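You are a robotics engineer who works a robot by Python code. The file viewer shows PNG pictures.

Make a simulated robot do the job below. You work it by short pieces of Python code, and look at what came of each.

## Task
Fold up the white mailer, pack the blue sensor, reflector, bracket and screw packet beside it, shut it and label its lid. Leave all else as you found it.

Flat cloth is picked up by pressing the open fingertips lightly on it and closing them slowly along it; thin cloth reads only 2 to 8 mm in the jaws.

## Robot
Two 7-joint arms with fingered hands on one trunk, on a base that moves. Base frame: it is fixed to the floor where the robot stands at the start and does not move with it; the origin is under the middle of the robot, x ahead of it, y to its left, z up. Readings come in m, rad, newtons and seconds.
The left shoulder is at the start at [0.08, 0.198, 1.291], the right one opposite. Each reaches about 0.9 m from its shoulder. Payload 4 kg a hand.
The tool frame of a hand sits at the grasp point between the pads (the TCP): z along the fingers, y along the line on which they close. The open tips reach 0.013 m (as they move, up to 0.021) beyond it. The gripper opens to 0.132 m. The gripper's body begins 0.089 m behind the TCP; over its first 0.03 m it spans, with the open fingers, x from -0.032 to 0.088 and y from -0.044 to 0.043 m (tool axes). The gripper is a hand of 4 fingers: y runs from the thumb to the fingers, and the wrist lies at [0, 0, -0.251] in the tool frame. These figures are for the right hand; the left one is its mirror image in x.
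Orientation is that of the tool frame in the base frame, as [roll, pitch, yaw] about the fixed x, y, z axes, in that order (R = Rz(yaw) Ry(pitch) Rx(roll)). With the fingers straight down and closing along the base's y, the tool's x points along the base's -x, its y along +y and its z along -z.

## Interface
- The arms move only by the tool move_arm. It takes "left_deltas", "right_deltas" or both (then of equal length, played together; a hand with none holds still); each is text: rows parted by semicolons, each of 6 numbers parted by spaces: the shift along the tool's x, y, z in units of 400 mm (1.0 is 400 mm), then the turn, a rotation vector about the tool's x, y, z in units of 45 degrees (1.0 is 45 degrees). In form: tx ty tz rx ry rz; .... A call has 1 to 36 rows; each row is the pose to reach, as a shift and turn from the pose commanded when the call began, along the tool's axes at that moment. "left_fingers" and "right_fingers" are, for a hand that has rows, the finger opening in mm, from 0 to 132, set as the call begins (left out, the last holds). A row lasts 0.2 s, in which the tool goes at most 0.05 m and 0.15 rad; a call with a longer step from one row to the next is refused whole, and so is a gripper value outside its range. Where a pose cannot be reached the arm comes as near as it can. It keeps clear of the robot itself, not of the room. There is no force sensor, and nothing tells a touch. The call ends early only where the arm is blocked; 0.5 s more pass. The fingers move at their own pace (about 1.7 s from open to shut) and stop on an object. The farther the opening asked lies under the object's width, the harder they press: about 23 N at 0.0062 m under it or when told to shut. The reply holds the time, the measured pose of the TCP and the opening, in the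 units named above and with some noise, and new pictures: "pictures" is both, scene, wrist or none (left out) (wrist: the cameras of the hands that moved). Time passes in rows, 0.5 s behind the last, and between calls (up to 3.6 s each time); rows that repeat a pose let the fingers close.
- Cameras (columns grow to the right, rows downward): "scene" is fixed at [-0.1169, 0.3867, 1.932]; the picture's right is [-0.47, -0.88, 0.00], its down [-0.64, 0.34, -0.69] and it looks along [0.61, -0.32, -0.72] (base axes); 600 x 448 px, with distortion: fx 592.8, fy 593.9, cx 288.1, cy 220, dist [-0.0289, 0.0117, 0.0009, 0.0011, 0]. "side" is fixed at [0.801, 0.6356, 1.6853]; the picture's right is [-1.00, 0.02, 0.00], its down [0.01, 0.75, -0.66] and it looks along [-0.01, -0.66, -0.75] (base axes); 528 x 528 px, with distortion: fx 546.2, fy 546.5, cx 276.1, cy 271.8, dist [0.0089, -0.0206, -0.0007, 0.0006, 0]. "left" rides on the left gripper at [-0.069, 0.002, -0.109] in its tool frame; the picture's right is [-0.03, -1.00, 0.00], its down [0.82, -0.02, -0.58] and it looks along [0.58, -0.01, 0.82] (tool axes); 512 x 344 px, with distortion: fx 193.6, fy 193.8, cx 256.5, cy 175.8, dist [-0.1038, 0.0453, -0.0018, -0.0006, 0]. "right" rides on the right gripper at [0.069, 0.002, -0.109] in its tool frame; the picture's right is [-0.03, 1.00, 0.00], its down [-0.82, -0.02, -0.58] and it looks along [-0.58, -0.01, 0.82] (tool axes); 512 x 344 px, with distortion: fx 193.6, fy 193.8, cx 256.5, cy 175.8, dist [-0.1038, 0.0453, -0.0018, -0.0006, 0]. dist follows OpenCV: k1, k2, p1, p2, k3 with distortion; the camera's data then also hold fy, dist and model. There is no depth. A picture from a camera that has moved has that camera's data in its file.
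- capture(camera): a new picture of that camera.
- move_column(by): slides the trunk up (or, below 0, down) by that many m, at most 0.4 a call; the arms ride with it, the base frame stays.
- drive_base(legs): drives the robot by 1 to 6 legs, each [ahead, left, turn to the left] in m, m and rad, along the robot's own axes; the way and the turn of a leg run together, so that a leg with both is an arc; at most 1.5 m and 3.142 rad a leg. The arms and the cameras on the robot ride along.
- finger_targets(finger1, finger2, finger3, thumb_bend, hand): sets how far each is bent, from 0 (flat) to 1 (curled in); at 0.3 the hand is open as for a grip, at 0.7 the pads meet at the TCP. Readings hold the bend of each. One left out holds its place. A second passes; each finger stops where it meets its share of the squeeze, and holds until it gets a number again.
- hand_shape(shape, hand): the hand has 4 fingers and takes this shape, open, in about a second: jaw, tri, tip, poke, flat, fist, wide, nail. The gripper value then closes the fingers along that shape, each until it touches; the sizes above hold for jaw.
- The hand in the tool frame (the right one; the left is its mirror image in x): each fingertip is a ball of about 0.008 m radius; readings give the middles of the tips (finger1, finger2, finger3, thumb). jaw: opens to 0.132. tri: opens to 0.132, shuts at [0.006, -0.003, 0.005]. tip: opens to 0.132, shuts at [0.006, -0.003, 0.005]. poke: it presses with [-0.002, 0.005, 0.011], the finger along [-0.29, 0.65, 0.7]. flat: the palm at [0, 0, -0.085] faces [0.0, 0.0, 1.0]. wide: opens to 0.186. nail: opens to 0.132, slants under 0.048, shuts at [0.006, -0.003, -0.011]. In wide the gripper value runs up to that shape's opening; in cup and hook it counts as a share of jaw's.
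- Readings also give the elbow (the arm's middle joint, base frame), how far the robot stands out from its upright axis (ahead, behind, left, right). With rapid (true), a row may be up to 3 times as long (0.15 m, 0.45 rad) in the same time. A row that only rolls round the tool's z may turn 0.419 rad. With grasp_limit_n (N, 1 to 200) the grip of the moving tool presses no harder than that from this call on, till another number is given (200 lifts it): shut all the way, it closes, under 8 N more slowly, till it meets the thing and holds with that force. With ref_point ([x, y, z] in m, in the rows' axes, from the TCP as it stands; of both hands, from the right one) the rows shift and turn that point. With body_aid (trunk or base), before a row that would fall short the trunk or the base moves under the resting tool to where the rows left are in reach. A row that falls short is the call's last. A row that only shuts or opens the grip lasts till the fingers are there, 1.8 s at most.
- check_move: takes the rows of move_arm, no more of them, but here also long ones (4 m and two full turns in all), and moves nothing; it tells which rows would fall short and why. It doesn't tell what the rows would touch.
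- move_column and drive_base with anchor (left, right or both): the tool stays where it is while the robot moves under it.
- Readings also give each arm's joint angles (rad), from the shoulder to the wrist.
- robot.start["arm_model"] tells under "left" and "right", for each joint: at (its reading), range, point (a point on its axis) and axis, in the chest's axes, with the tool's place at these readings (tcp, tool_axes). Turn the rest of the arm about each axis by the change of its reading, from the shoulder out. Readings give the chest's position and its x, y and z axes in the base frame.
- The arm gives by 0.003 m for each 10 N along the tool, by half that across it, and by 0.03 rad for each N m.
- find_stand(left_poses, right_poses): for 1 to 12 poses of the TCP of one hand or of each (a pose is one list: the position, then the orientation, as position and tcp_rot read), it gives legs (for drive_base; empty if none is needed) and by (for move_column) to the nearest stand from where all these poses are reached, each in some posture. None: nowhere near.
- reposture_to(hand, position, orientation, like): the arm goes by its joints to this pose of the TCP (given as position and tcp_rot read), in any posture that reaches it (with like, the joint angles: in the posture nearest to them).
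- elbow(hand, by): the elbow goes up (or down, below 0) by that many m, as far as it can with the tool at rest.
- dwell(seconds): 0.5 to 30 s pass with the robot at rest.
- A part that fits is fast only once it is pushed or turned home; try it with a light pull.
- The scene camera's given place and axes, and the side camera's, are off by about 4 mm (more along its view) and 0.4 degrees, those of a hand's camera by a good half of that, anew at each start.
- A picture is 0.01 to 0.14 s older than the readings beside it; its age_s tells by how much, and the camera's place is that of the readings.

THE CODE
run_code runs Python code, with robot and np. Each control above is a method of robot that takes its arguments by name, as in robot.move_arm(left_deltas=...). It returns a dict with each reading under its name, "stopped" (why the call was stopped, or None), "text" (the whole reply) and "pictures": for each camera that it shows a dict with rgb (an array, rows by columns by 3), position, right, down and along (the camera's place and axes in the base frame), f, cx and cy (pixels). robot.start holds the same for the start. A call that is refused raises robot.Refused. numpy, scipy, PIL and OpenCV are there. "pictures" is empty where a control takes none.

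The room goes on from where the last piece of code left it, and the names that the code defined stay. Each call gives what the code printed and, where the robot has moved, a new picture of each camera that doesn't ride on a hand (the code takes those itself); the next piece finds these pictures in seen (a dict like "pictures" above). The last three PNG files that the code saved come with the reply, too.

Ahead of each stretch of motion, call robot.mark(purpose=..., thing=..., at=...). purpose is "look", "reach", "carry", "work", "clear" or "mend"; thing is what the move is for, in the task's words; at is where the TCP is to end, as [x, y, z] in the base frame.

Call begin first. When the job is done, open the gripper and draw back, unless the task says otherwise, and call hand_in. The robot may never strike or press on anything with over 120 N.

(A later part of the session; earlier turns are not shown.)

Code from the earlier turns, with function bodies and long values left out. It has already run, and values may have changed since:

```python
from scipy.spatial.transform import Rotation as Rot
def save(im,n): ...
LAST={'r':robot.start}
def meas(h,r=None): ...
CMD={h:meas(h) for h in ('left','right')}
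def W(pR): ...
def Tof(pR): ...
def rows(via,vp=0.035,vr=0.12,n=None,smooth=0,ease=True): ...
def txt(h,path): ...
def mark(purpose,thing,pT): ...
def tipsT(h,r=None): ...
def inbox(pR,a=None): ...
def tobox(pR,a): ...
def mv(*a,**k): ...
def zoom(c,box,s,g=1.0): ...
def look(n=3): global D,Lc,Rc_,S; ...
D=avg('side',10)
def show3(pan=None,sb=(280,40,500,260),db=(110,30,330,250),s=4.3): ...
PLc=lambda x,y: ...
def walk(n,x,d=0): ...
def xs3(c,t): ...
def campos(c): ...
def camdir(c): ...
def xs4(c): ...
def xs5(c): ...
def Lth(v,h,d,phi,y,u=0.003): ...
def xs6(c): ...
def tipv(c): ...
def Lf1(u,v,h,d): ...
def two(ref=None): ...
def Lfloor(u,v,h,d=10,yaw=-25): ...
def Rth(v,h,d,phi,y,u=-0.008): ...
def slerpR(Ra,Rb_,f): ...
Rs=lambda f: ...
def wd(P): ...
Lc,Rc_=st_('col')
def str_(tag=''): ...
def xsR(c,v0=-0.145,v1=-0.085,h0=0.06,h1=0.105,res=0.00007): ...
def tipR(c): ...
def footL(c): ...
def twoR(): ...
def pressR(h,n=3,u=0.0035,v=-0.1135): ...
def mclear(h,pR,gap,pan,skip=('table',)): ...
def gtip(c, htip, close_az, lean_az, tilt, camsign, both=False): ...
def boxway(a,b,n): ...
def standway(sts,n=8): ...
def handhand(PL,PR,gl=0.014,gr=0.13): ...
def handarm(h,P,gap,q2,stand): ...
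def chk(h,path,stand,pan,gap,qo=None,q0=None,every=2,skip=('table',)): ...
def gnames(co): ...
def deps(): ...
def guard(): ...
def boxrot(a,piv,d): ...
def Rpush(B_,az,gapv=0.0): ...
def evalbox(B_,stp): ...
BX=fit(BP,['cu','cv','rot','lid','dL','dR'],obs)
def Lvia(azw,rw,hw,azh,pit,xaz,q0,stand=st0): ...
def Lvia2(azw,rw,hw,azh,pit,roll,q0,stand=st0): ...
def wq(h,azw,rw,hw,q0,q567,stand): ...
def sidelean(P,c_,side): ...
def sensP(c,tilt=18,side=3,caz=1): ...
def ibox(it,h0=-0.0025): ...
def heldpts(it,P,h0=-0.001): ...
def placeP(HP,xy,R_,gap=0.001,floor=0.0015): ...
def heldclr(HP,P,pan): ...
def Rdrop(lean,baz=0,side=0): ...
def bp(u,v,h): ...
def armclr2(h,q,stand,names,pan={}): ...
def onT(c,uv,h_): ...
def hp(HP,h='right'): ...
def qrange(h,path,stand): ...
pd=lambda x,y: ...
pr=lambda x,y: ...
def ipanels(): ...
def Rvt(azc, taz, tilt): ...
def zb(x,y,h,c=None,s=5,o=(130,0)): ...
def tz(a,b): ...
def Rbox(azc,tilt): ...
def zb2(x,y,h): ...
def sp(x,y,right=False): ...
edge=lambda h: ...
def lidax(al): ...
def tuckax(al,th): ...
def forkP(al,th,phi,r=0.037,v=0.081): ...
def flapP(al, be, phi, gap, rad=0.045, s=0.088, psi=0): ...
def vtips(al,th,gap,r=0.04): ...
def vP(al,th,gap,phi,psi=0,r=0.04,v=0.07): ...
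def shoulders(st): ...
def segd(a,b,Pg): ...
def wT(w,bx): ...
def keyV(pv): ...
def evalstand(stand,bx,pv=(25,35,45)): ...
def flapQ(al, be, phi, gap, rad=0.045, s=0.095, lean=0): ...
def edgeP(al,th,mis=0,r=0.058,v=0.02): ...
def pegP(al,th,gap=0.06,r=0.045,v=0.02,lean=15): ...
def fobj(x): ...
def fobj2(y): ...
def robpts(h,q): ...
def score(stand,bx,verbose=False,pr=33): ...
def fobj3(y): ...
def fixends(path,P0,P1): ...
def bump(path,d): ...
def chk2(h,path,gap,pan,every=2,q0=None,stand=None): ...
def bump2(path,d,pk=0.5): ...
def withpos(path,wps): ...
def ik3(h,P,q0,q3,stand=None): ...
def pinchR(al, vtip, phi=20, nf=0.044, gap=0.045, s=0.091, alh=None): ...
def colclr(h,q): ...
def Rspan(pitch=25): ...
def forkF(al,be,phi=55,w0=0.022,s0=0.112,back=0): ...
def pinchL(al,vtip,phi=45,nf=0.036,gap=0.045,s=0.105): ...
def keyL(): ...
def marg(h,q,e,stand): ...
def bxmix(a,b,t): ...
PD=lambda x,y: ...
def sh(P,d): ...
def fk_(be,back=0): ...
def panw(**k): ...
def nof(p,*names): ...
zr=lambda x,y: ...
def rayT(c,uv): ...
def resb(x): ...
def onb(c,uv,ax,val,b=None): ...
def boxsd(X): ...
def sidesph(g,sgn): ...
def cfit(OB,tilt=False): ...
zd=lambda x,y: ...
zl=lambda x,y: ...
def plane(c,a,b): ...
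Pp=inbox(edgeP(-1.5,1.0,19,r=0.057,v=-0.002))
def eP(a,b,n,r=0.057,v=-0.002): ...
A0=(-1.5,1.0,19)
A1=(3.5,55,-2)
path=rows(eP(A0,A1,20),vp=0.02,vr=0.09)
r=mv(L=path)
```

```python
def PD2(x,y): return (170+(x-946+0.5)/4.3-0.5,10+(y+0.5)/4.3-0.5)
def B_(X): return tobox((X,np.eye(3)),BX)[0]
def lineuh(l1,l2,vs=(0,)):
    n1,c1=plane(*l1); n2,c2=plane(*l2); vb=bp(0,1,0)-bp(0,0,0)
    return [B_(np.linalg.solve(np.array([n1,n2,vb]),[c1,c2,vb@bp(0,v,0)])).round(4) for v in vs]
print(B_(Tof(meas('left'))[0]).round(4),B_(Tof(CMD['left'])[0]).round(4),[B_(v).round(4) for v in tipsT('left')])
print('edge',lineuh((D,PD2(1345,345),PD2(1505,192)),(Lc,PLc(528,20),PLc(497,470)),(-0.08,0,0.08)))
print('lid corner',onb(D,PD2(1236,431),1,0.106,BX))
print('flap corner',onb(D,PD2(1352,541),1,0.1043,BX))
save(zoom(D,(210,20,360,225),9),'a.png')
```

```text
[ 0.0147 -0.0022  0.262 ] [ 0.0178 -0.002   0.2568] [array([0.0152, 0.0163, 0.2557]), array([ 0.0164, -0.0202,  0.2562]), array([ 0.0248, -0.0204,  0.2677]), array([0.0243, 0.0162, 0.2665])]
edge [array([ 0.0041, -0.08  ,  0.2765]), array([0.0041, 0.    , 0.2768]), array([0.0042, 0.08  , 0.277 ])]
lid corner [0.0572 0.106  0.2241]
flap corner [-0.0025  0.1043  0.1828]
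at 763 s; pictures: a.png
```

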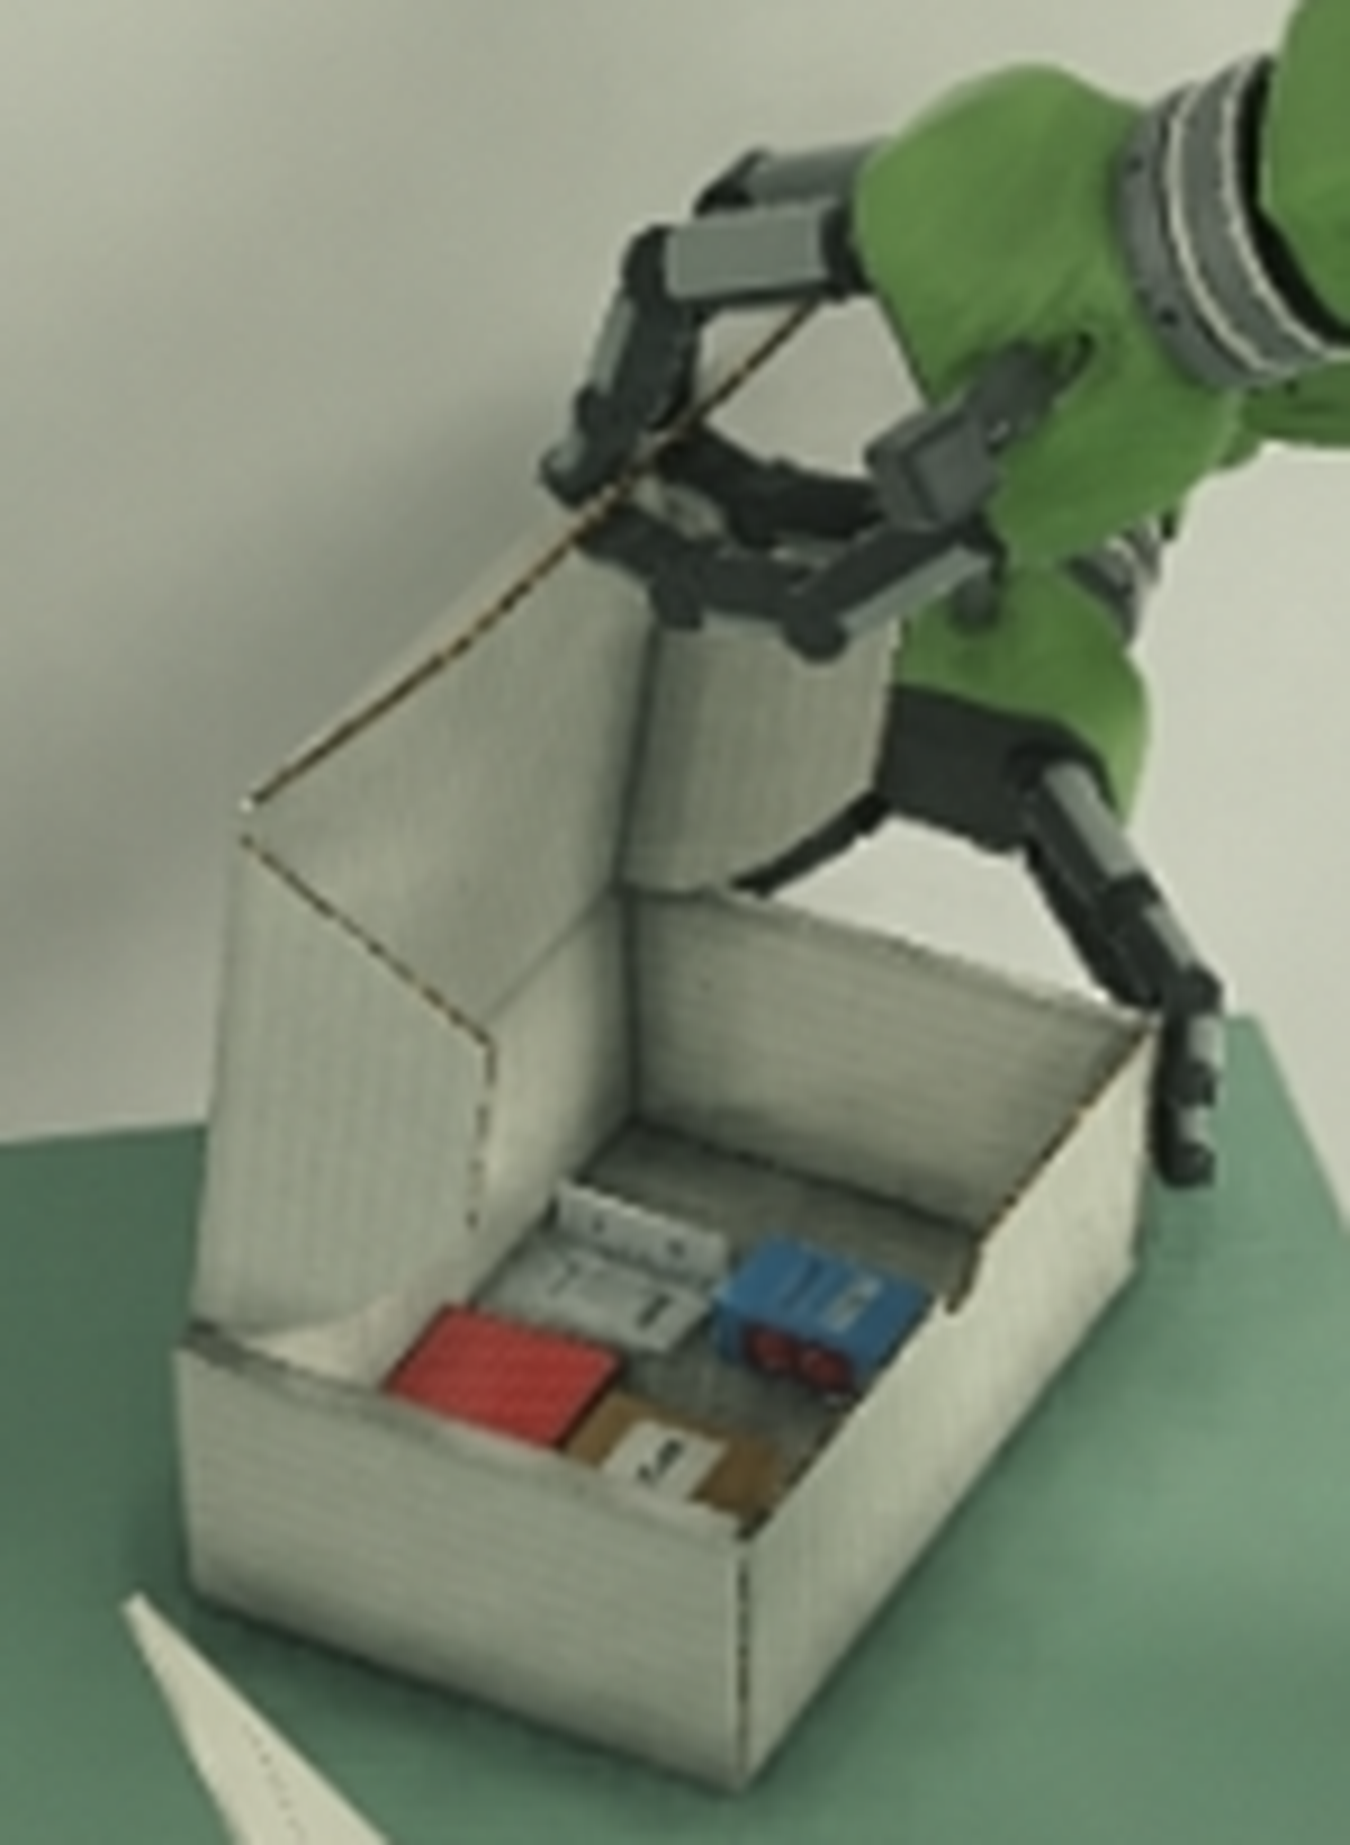

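```python
c=robot.capture(camera='left')
print([k for k in c])
print(c['text'][:1500])
```

```text
['stopped', 'text', 'taken', 'pictures']
taken
at 763 s; pictures: none, as the robot has not moved
```

```python
def campose(h,n=6):
    ps=[]
    for i in range(n):
        c=robot.capture(camera=h)['pictures'][h]; ps.append(np.r_[c['position'],c['right'],c['down'],c['along']])
    m=np.mean(ps,0); sx=-1 if h=='left' else 1
    A=np.array([[-0.03,-1.0,0],[0.82,-0.02,-0.58],[0.58,-0.01,0.82]]) if h=='left' else np.array([[-0.03,1.0,0],[-0.82,-0.02,-0.58],[-0.58,-0.01,0.82]])
    R_=Rot.align_vectors(m[3:].reshape(3,3),A)[0].as_matrix(); return m[:3]-R_@np.array([sx*0.069,0.002,-0.109]),R_,np.std(ps,0)[:3]
p,R_,sd=campose('left'); print(B_(Tof((p,R_))[0]).round(4),sd)
print(LAST['r']['text'])
```

```text
[ 0.0148 -0.0018  0.2633] [0. 0. 0.]
clock: 762.9
left_position: [0.7696, -0.3954, 1.1145]
left_tcp_rot: [-2.147, 0.0, -2.09]
left_opening: 0.0022
left_shape: jaw
left_bend: [0.72, 0.71, 0.69, 0.69]
left_fingertips: [[-0.0185, 0.0051, 0.0038], [0.018, 0.0039, 0.0046], [0.0182, -0.0103, 0.0054], [-0.0184, -0.0089, 0.0055]]
left_joint angles: [-0.862, -0.319, 0.74, 1.799, -0.051, -1.63, -2.143]
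left_elbow: [0.4821, -0.0464, 1.0984]
right_position: [0.7186, -0.4883, 0.8896]
right_tcp_rot: [-3.137, -1.124, 1.1]
right_opening: 0.167
right_shape: fingers
right_bend: [0.25, 0.25, 0.06, 0.0]
right_fingertips: [[0.0175, 0.0804, 0.0032], [-0.0179, 0.0794, 0.003], [-0.0186, -0.0978, -0.0095], [0.0177, -0.1014, -0.015]]
right_joint angles: [0.548, -0.051, 0.89, 0.37, 1.756, -2.15, 0.25]
right_elbow: [0.4378, -0.4856, 1.1447]
left joints allow a turn about the tool's z of: [0.873, -5.061]
trunk travel left (down, up): [-0.807, 0.033]
robot x, y, heading: [0.3284, -0.167, -0.3]
stands out: [0.561, 0.275, 0.319, 0.467]
chest position: [0.3273, -0.1678, 1.3947]
chest axes: [[0.9549, -0.297, -0.0006], [0.297, 0.9549, 0.0009], [0.0003, -0.0011, 1.0]]
at 763 s; pictures: none, as the robot has not moved
```

```python
r=robot.dwell(seconds=0.5); LAST['r']=r
print(B_(Tof(meas('left'))[0]).round(4),B_(Tof(CMD['left'])[0]).round(4),r['left_fingertips'],r['left_opening'],r['chest position'])
look(2); show3(None,db=(170,10,390,230))
```

```text
[ 0.0147 -0.0021  0.2615] [ 0.0178 -0.002   0.2568] [[-0.0185, 0.0051, 0.0038], [0.018, 0.0039, 0.0046], [0.018, -0.0084, 0.0052], [-0.0184, -0.0089, 0.0055]] 0.0019 [0.3271, -0.1675, 1.3948]
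at 764 s; pictures: scene, side, a.png, b.png
```

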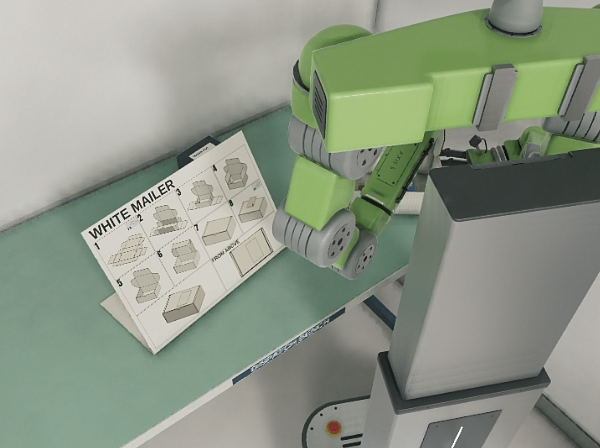

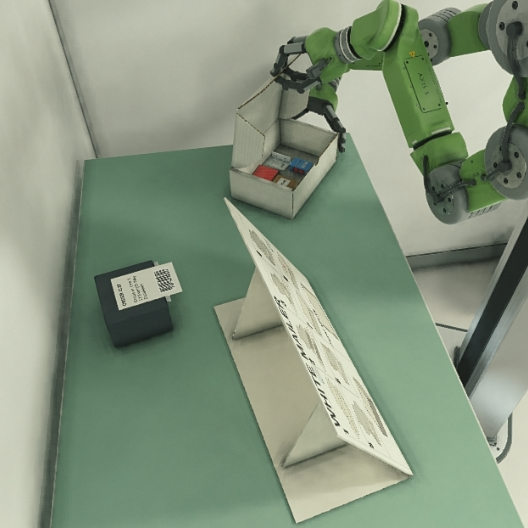

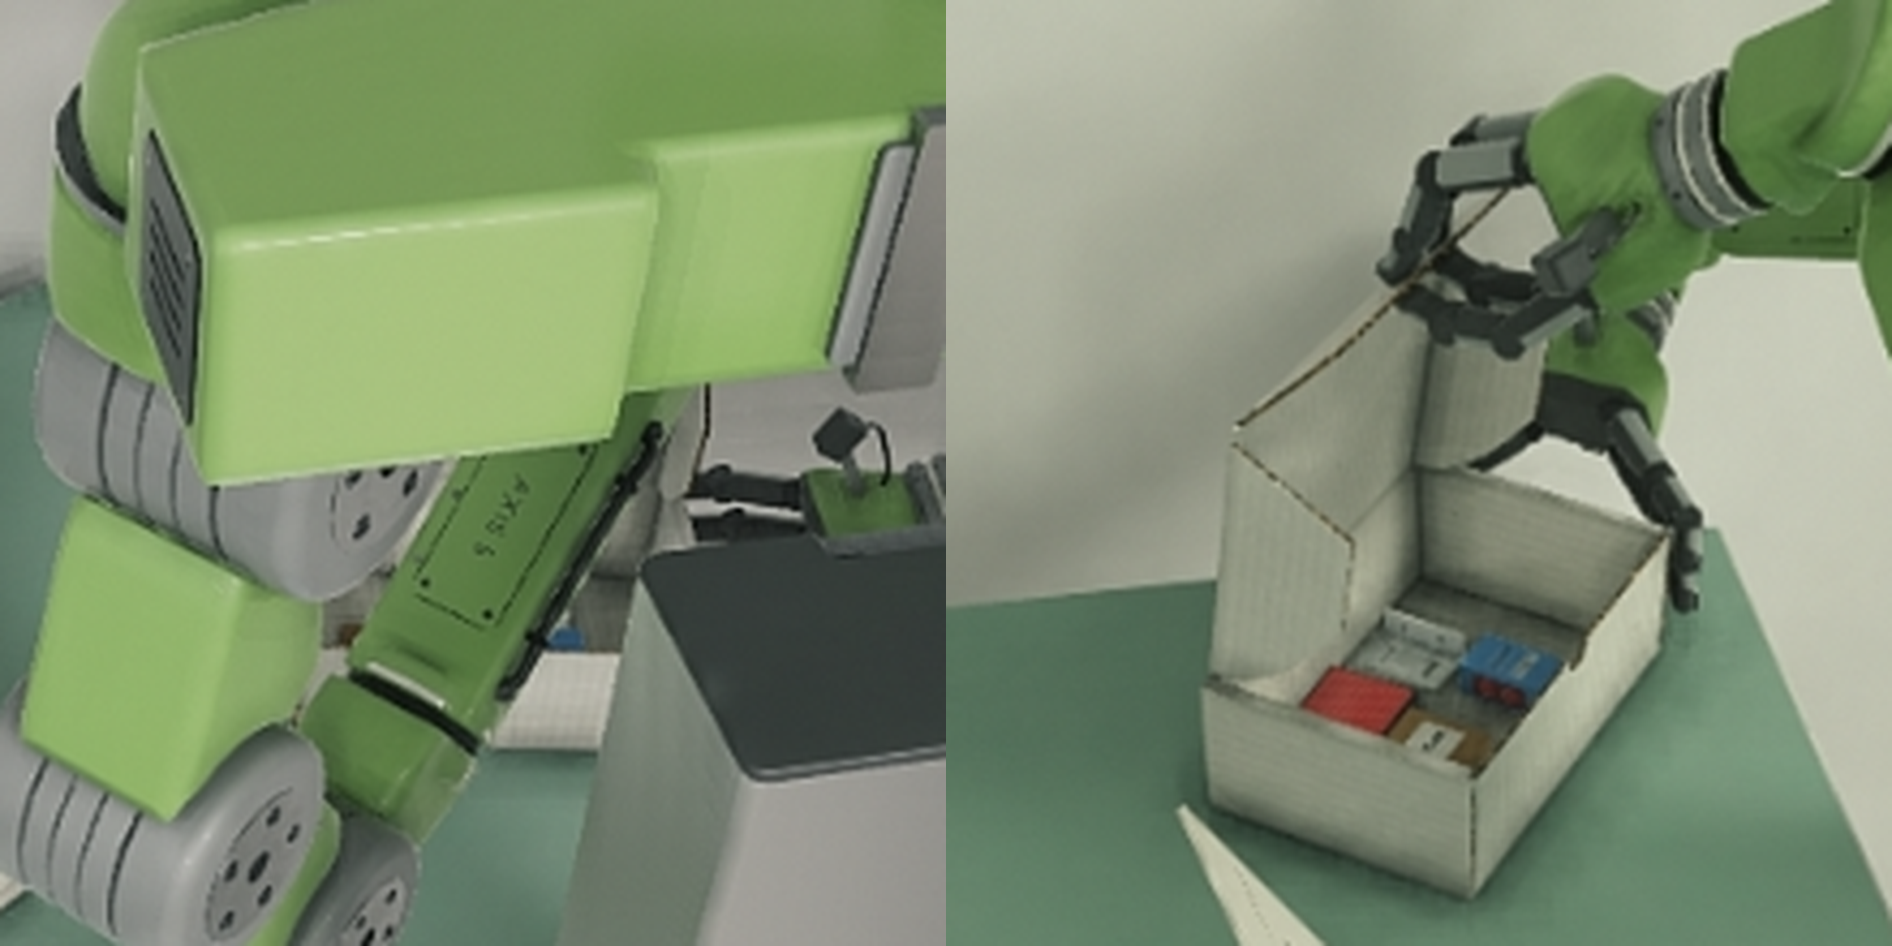

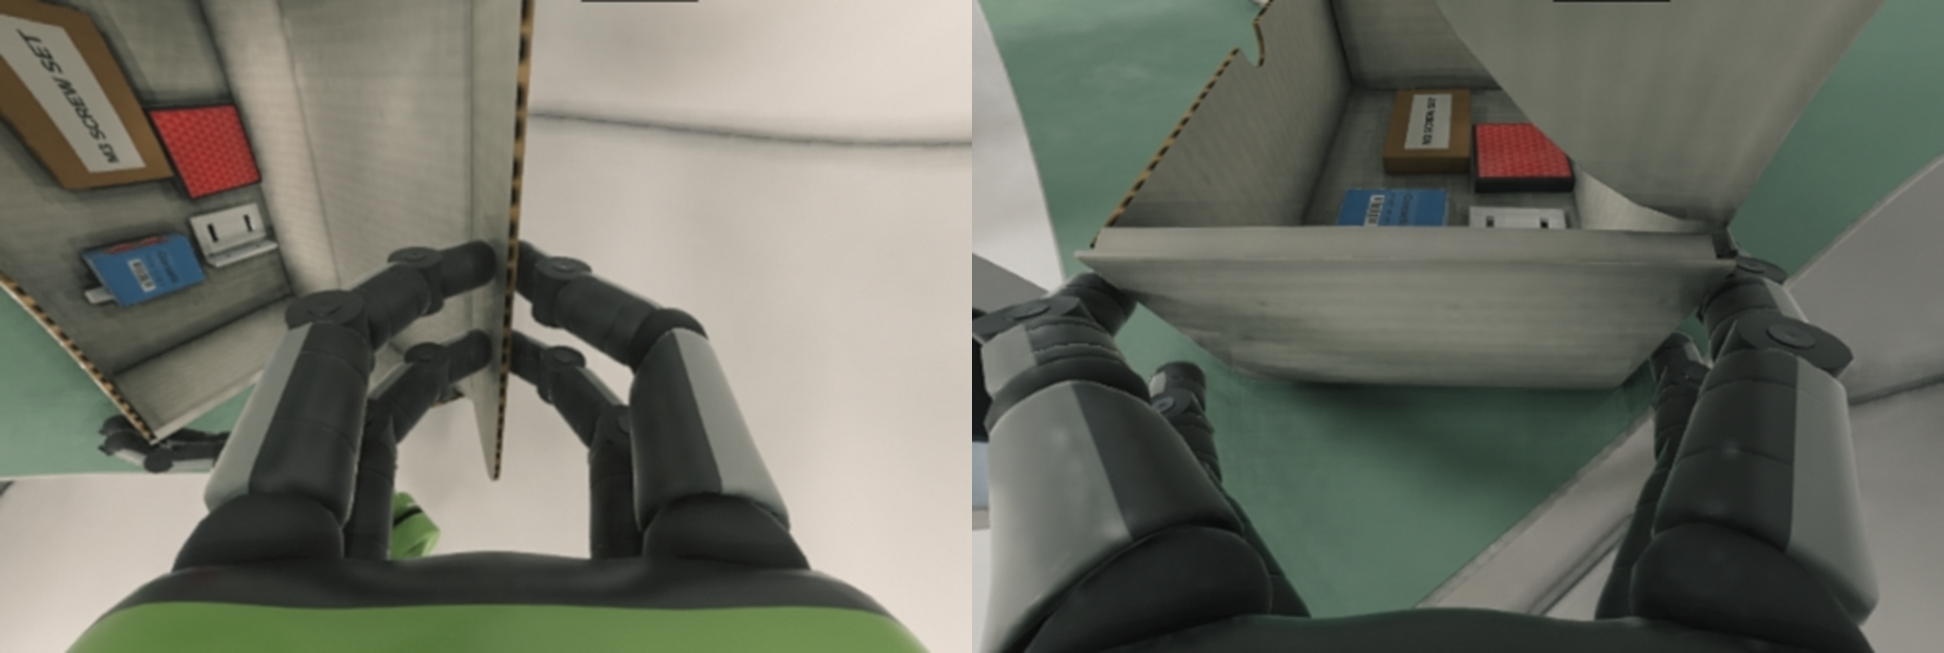

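```python
A1=(7,48,6); A2=(5,75,5); A3=(3,100,2); A4=(28,56,2)
via=[Tof(CMD['left'])]+eP(A1,A2,8,r=0.053)[2:]+eP(A2,A3,8,r=0.053)[1:]
path=rows(via,vp=0.02,vr=0.09); print(len(path))
pn=nof(panw(lid=5,tuck=80),'tuck')
qs=chk2('left',path,0.003,pn,every=1)
back=rows(eP(A3,A4,10,r=0.053),vp=0.02,vr=0.09); print(len(back))
qs=chk2('left',back,0.003,nof(panw(lid=20,tuck=80),'tuck'),every=1,q0=qs[-1])
print(robot.check_move(left_deltas=txt('left',[W(p) for p in path+back]))['text'][:600])
```

```text
12
0 [ 0.087 -0.093  0.255] e0.000 [-0.9, -0.3, 0.7, 1.8, -0.1, -1.6, -2.1] d0.35 col0.18 {} (0.049, 'lid/tip') {}
1 [ 0.085 -0.091  0.253] e0.000 [-0.9, -0.4, 0.6, 1.8, -0.2, -1.4, -2.1] d0.35 col0.18 {} (0.051, 'lid/tip') {}
2 [ 0.083 -0.09   0.25 ] e0.000 [-0.9, -0.4, 0.6, 1.8, -0.4, -1.3, -2.1] d0.36 col0.18 {} (0.052, 'lid/tip') {}
3 [ 0.082 -0.089  0.246] e0.000 [-0.9, -0.4, 0.6, 1.8, -0.5, -1.2, -2.0] d0.37 col0.18 {} (0.051, 'lid/tip') {}
4 [ 0.082 -0.088  0.241] e0.000 [-1.0, -0.4, 0.5, 1.8, -0.7, -1.1, -1.9] d0.38 col0.18 {} (0.051, 'lid/tip') {}
5 [ 0.082 -0.088  0.236] e0.000 [-1.0, -0.4, 0.5, 1.8, -0.9, -1.0, -1.8] d0.39 col0.18 {} (0.05, 'lid/tip') {}
6 [ 0.082 -0.088  0.232] e0.000 [-1.0, -0.4, 0.4, 1.8, -1.1, -0.9, -1.7] d0.41 col0.18 {} (0.049, 'lid/tip') {}
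7 [ 0.082 -0.089  0.226] e0.000 [-1.0, -0.4, 0.4, 1.7, -1.3, -0.9, -1.5] d0.43 col0.18 {} (0.048, 'lid/tip') {}
8 [ 0.083 -0.09   0.221] e0.000 [-1.0, -0.3, 0.3, 1.6, -1.5, -0.9, -1.3] d0.45 col0.18 {} (0.046, 'lid/tip') {}
9 [ 0.085 -0.091  0.216] e0.000 [-0.9, -0.3, 0.3, 1.6, -1.6, -0.9, -1.1] d0.47 col0.18 {} (0.044, 'lid/tip') {}
10 [ 0.086 -0.092  0.213] e0.000 [-0.9, -0.3, 0.2, 1.5, -1.8, -0.9, -1.0] d0.49 col0.18 {} (0.043, 'lid/tip') {}
11 [ 0.086 -0.092  0.211] e0.000 [-0.9, -0.3, 0.3, 1.5, -1.8, -0.9, -0.9] d0.49 col0.18 {} (0.042, 'lid/tip') {}
6
0 [ 0.08  -0.087  0.213] e0.000 [-1.0, -0.3, 0.3, 1.5, -1.7, -0.9, -1.0] d0.48 col0.18 {} (0.014, 'lid/tip') {}
1 [ 0.069 -0.077  0.215] e0.000 [-1.0, -0.4, 0.4, 1.6, -1.6, -0.9, -1.1] d0.46 col0.18 {} (0.029, 'lid/tip') {}
2 [ 0.058 -0.068  0.215] e0.000 [-1.1, -0.5, 0.4, 1.6, -1.4, -1.0, -1.3] d0.43 col0.19 {} (0.043, 'lid/tip') {}
3 [ 0.047 -0.059  0.215] e0.000 [-1.1, -0.5, 0.5, 1.7, -1.2, -1.0, -1.4] d0.41 col0.19 {} (0.056, 'lid/tip') {}
4 [ 0.041 -0.054  0.214] e0.000 [-1.1, -0.6, 0.5, 1.7, -1.2, -1.1, -1.4] d0.40 col0.19 {} (0.063, 'lid/tip') {}
5 [ 0.038 -0.052  0.213] e0.000 [-1.1, -0.6, 0.5, 1.7, -1.1, -1.1, -1.5] d0.40 col0.19 {} (0.067, 'lid/tip') {}
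every row is in reach
left fingertips at the last pose, as now bent (base frame): [[0.726, -0.35, 1.06], [0.71, -0.382, 1.061], [0.71, -0.382, 1.074], [0.728, -0.351, 1.074]]
at 764 s; pictures: scene, side
```

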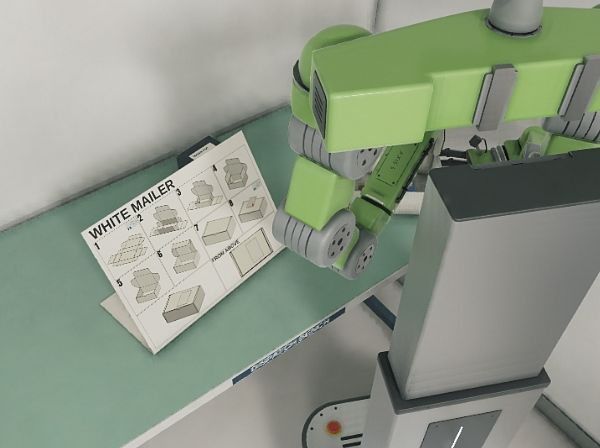

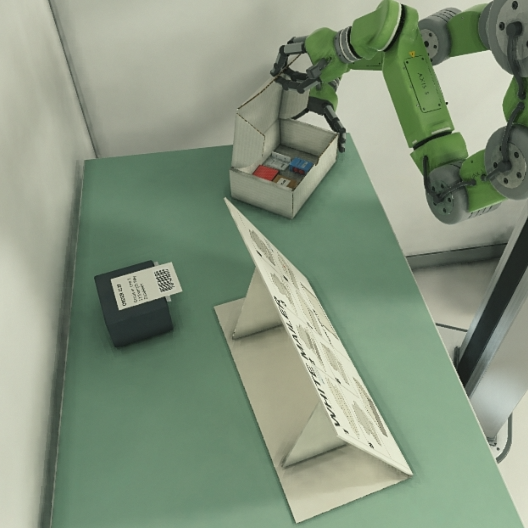

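```python
via=[Tof(CMD['left'])]+eP(A1,A2,8,r=0.053)[2:]
path=rows(via,vp=0.02,vr=0.09); print(len(path))
r=mv(L=path,lf=0,grasp_limit_n=6)
print(B_(Tof(meas('left'))[0]).round(4),B_(Tof(CMD['left'])[0]).round(4),r['left_fingertips'])
look(2); show3(panw(lid=7,tuck=75),db=(170,10,390,230))
```

```text
8
TEXT ["left joints allow a turn about the tool's z of: [1.396, -4.712]"]
rows 8 clock 765.7
left T [ 0.0789 -0.0864  0.2355] err mm [-2.9  1.9  1.9] deg [ 0.1 -0.3 -0.3] open 0.0014 q [-0.965, -0.387, 0.386, 1.817, -0.956, -0.946, -1.754]
[ 0.0061 -0.0024  0.2355] [ 0.0095 -0.002   0.2336] [[-0.0184, 0.006, 0.005], [0.0178, 0.0052, 0.0053], [0.018, -0.0084, 0.0052], [-0.0184, -0.0089, 0.0055]]
at 766 s; pictures: scene, side, a.png, b.png
```

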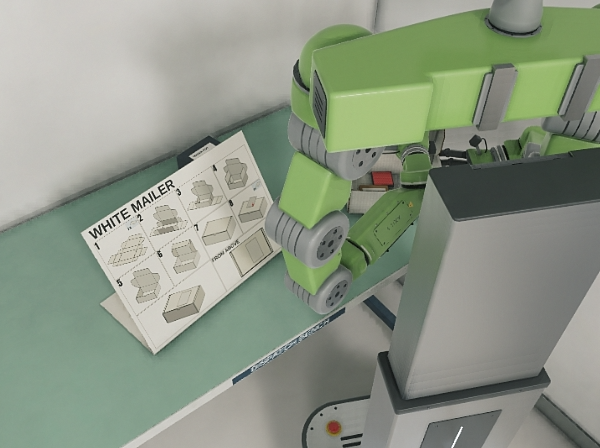

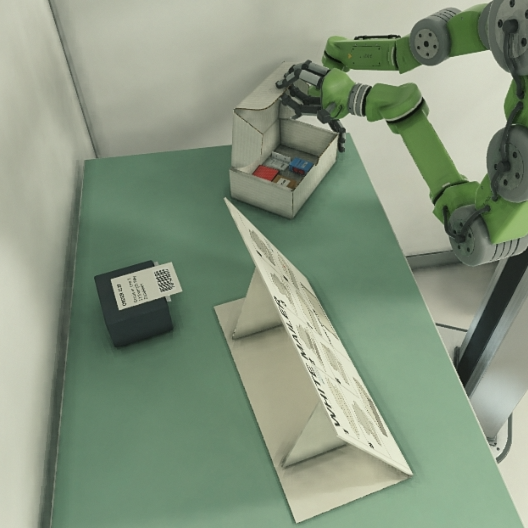

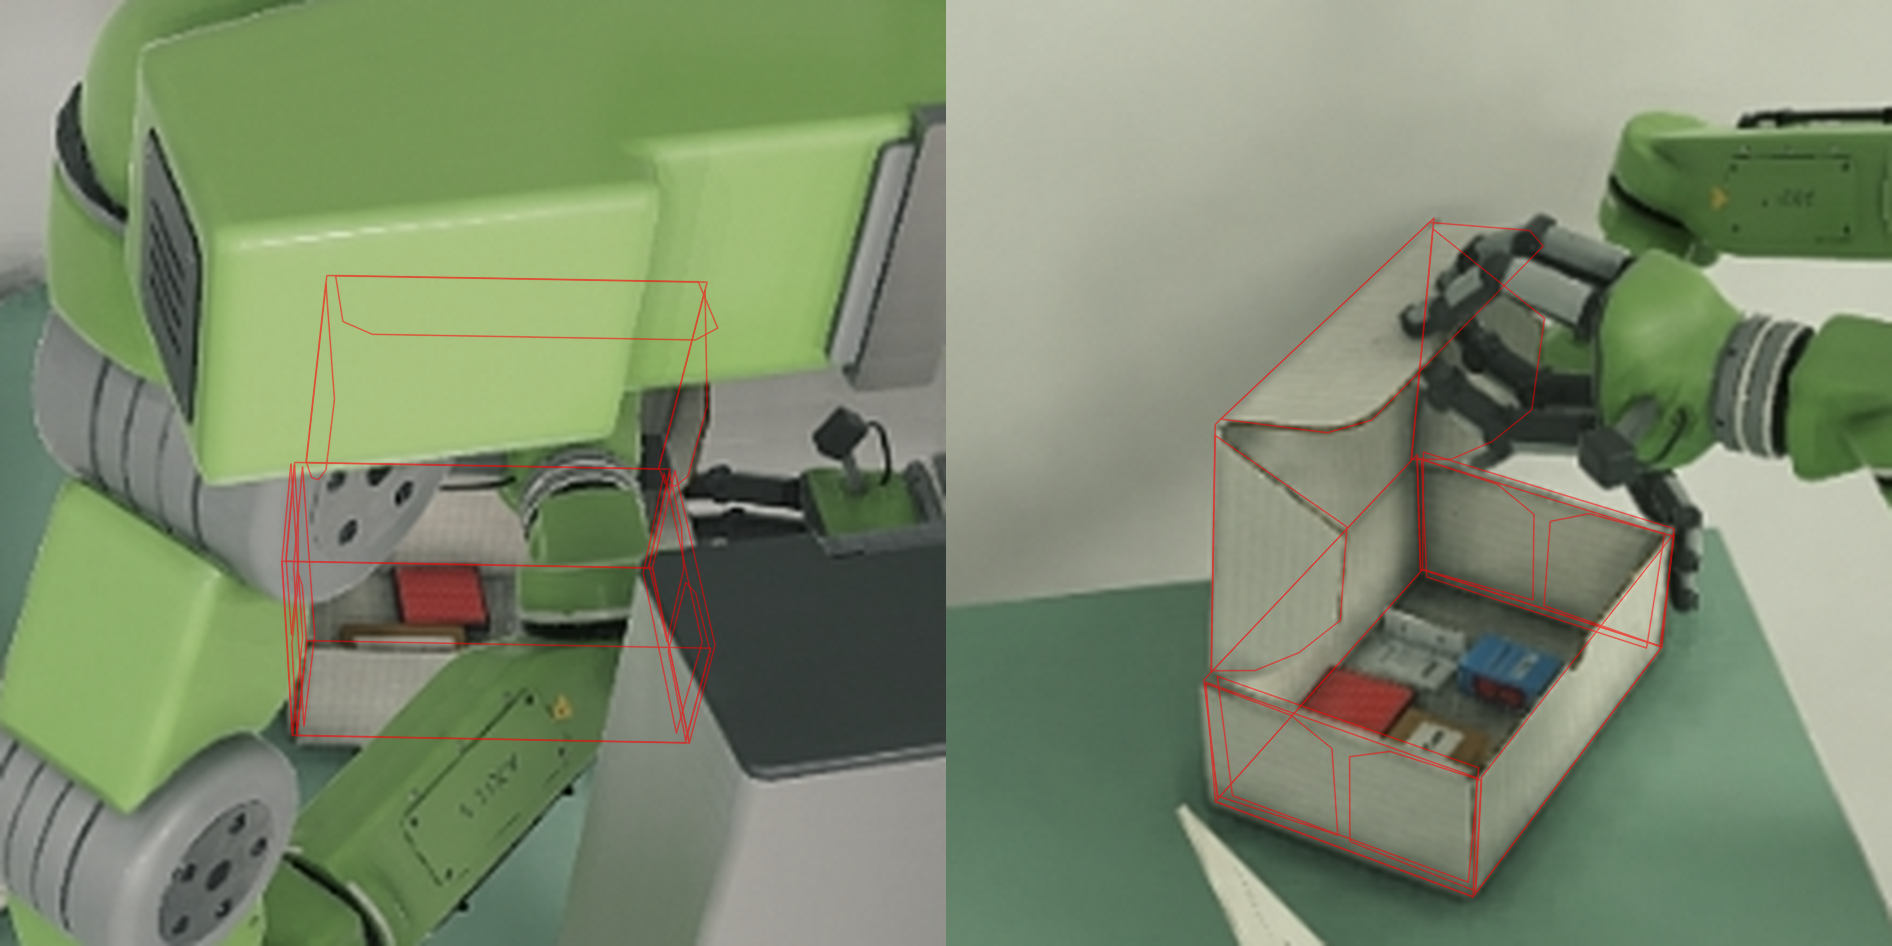

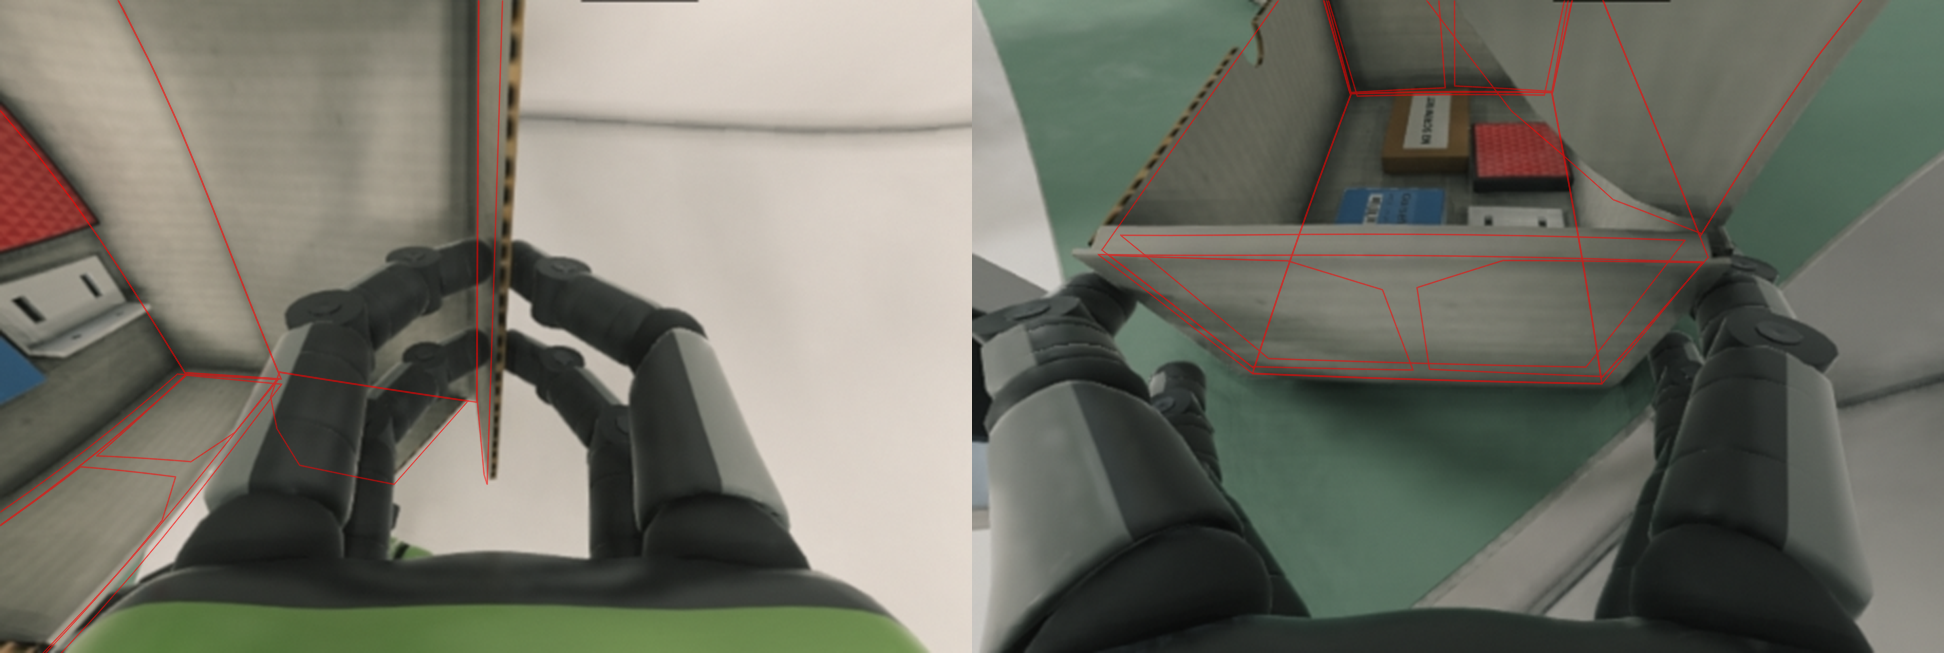

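```python
A3=(3,103,1); A4=(21,68,2)
p1=rows([Tof(CMD['left'])]+eP(A2,A3,8,r=0.053)[1:],vp=0.02,vr=0.10)
p2=rows(eP(A3,A4,8,r=0.053),vp=0.016,vr=0.09)
print(len(p1),len(p2))
r=mv(L=p1+p2)
print(B_(Tof(meas('left'))[0]).round(4),B_(Tof(CMD['left'])[0]).round(4),r['left_fingertips'])
look(2); show3(panw(lid=24,tuck=68),db=(170,10,390,230))
save(zoom(D,(210,40,360,225),8),'c.png')
```

```text
6 5
TEXT ["left joints allow a turn about the tool's z of: [1.571, -4.363]"]
rows 11 clock 768.4
left T [ 0.0495 -0.0602  0.2147] err mm [-1.1  1.8 -0.9] deg [ 0.1 -0.3 -0.2] open 0.0014 q [-1.079, -0.41, 0.248, 1.827, -1.25, -1.007, -1.414]
[-0.0332 -0.0013  0.2147] [-0.0312 -0.002   0.2156] [[-0.0183, 0.007, 0.006], [0.018, 0.0059, 0.0057], [0.0176, -0.0074, 0.0058], [-0.0178, -0.0084, 0.005]]
at 768 s; pictures: scene, side, a.png, b.png, c.png
```

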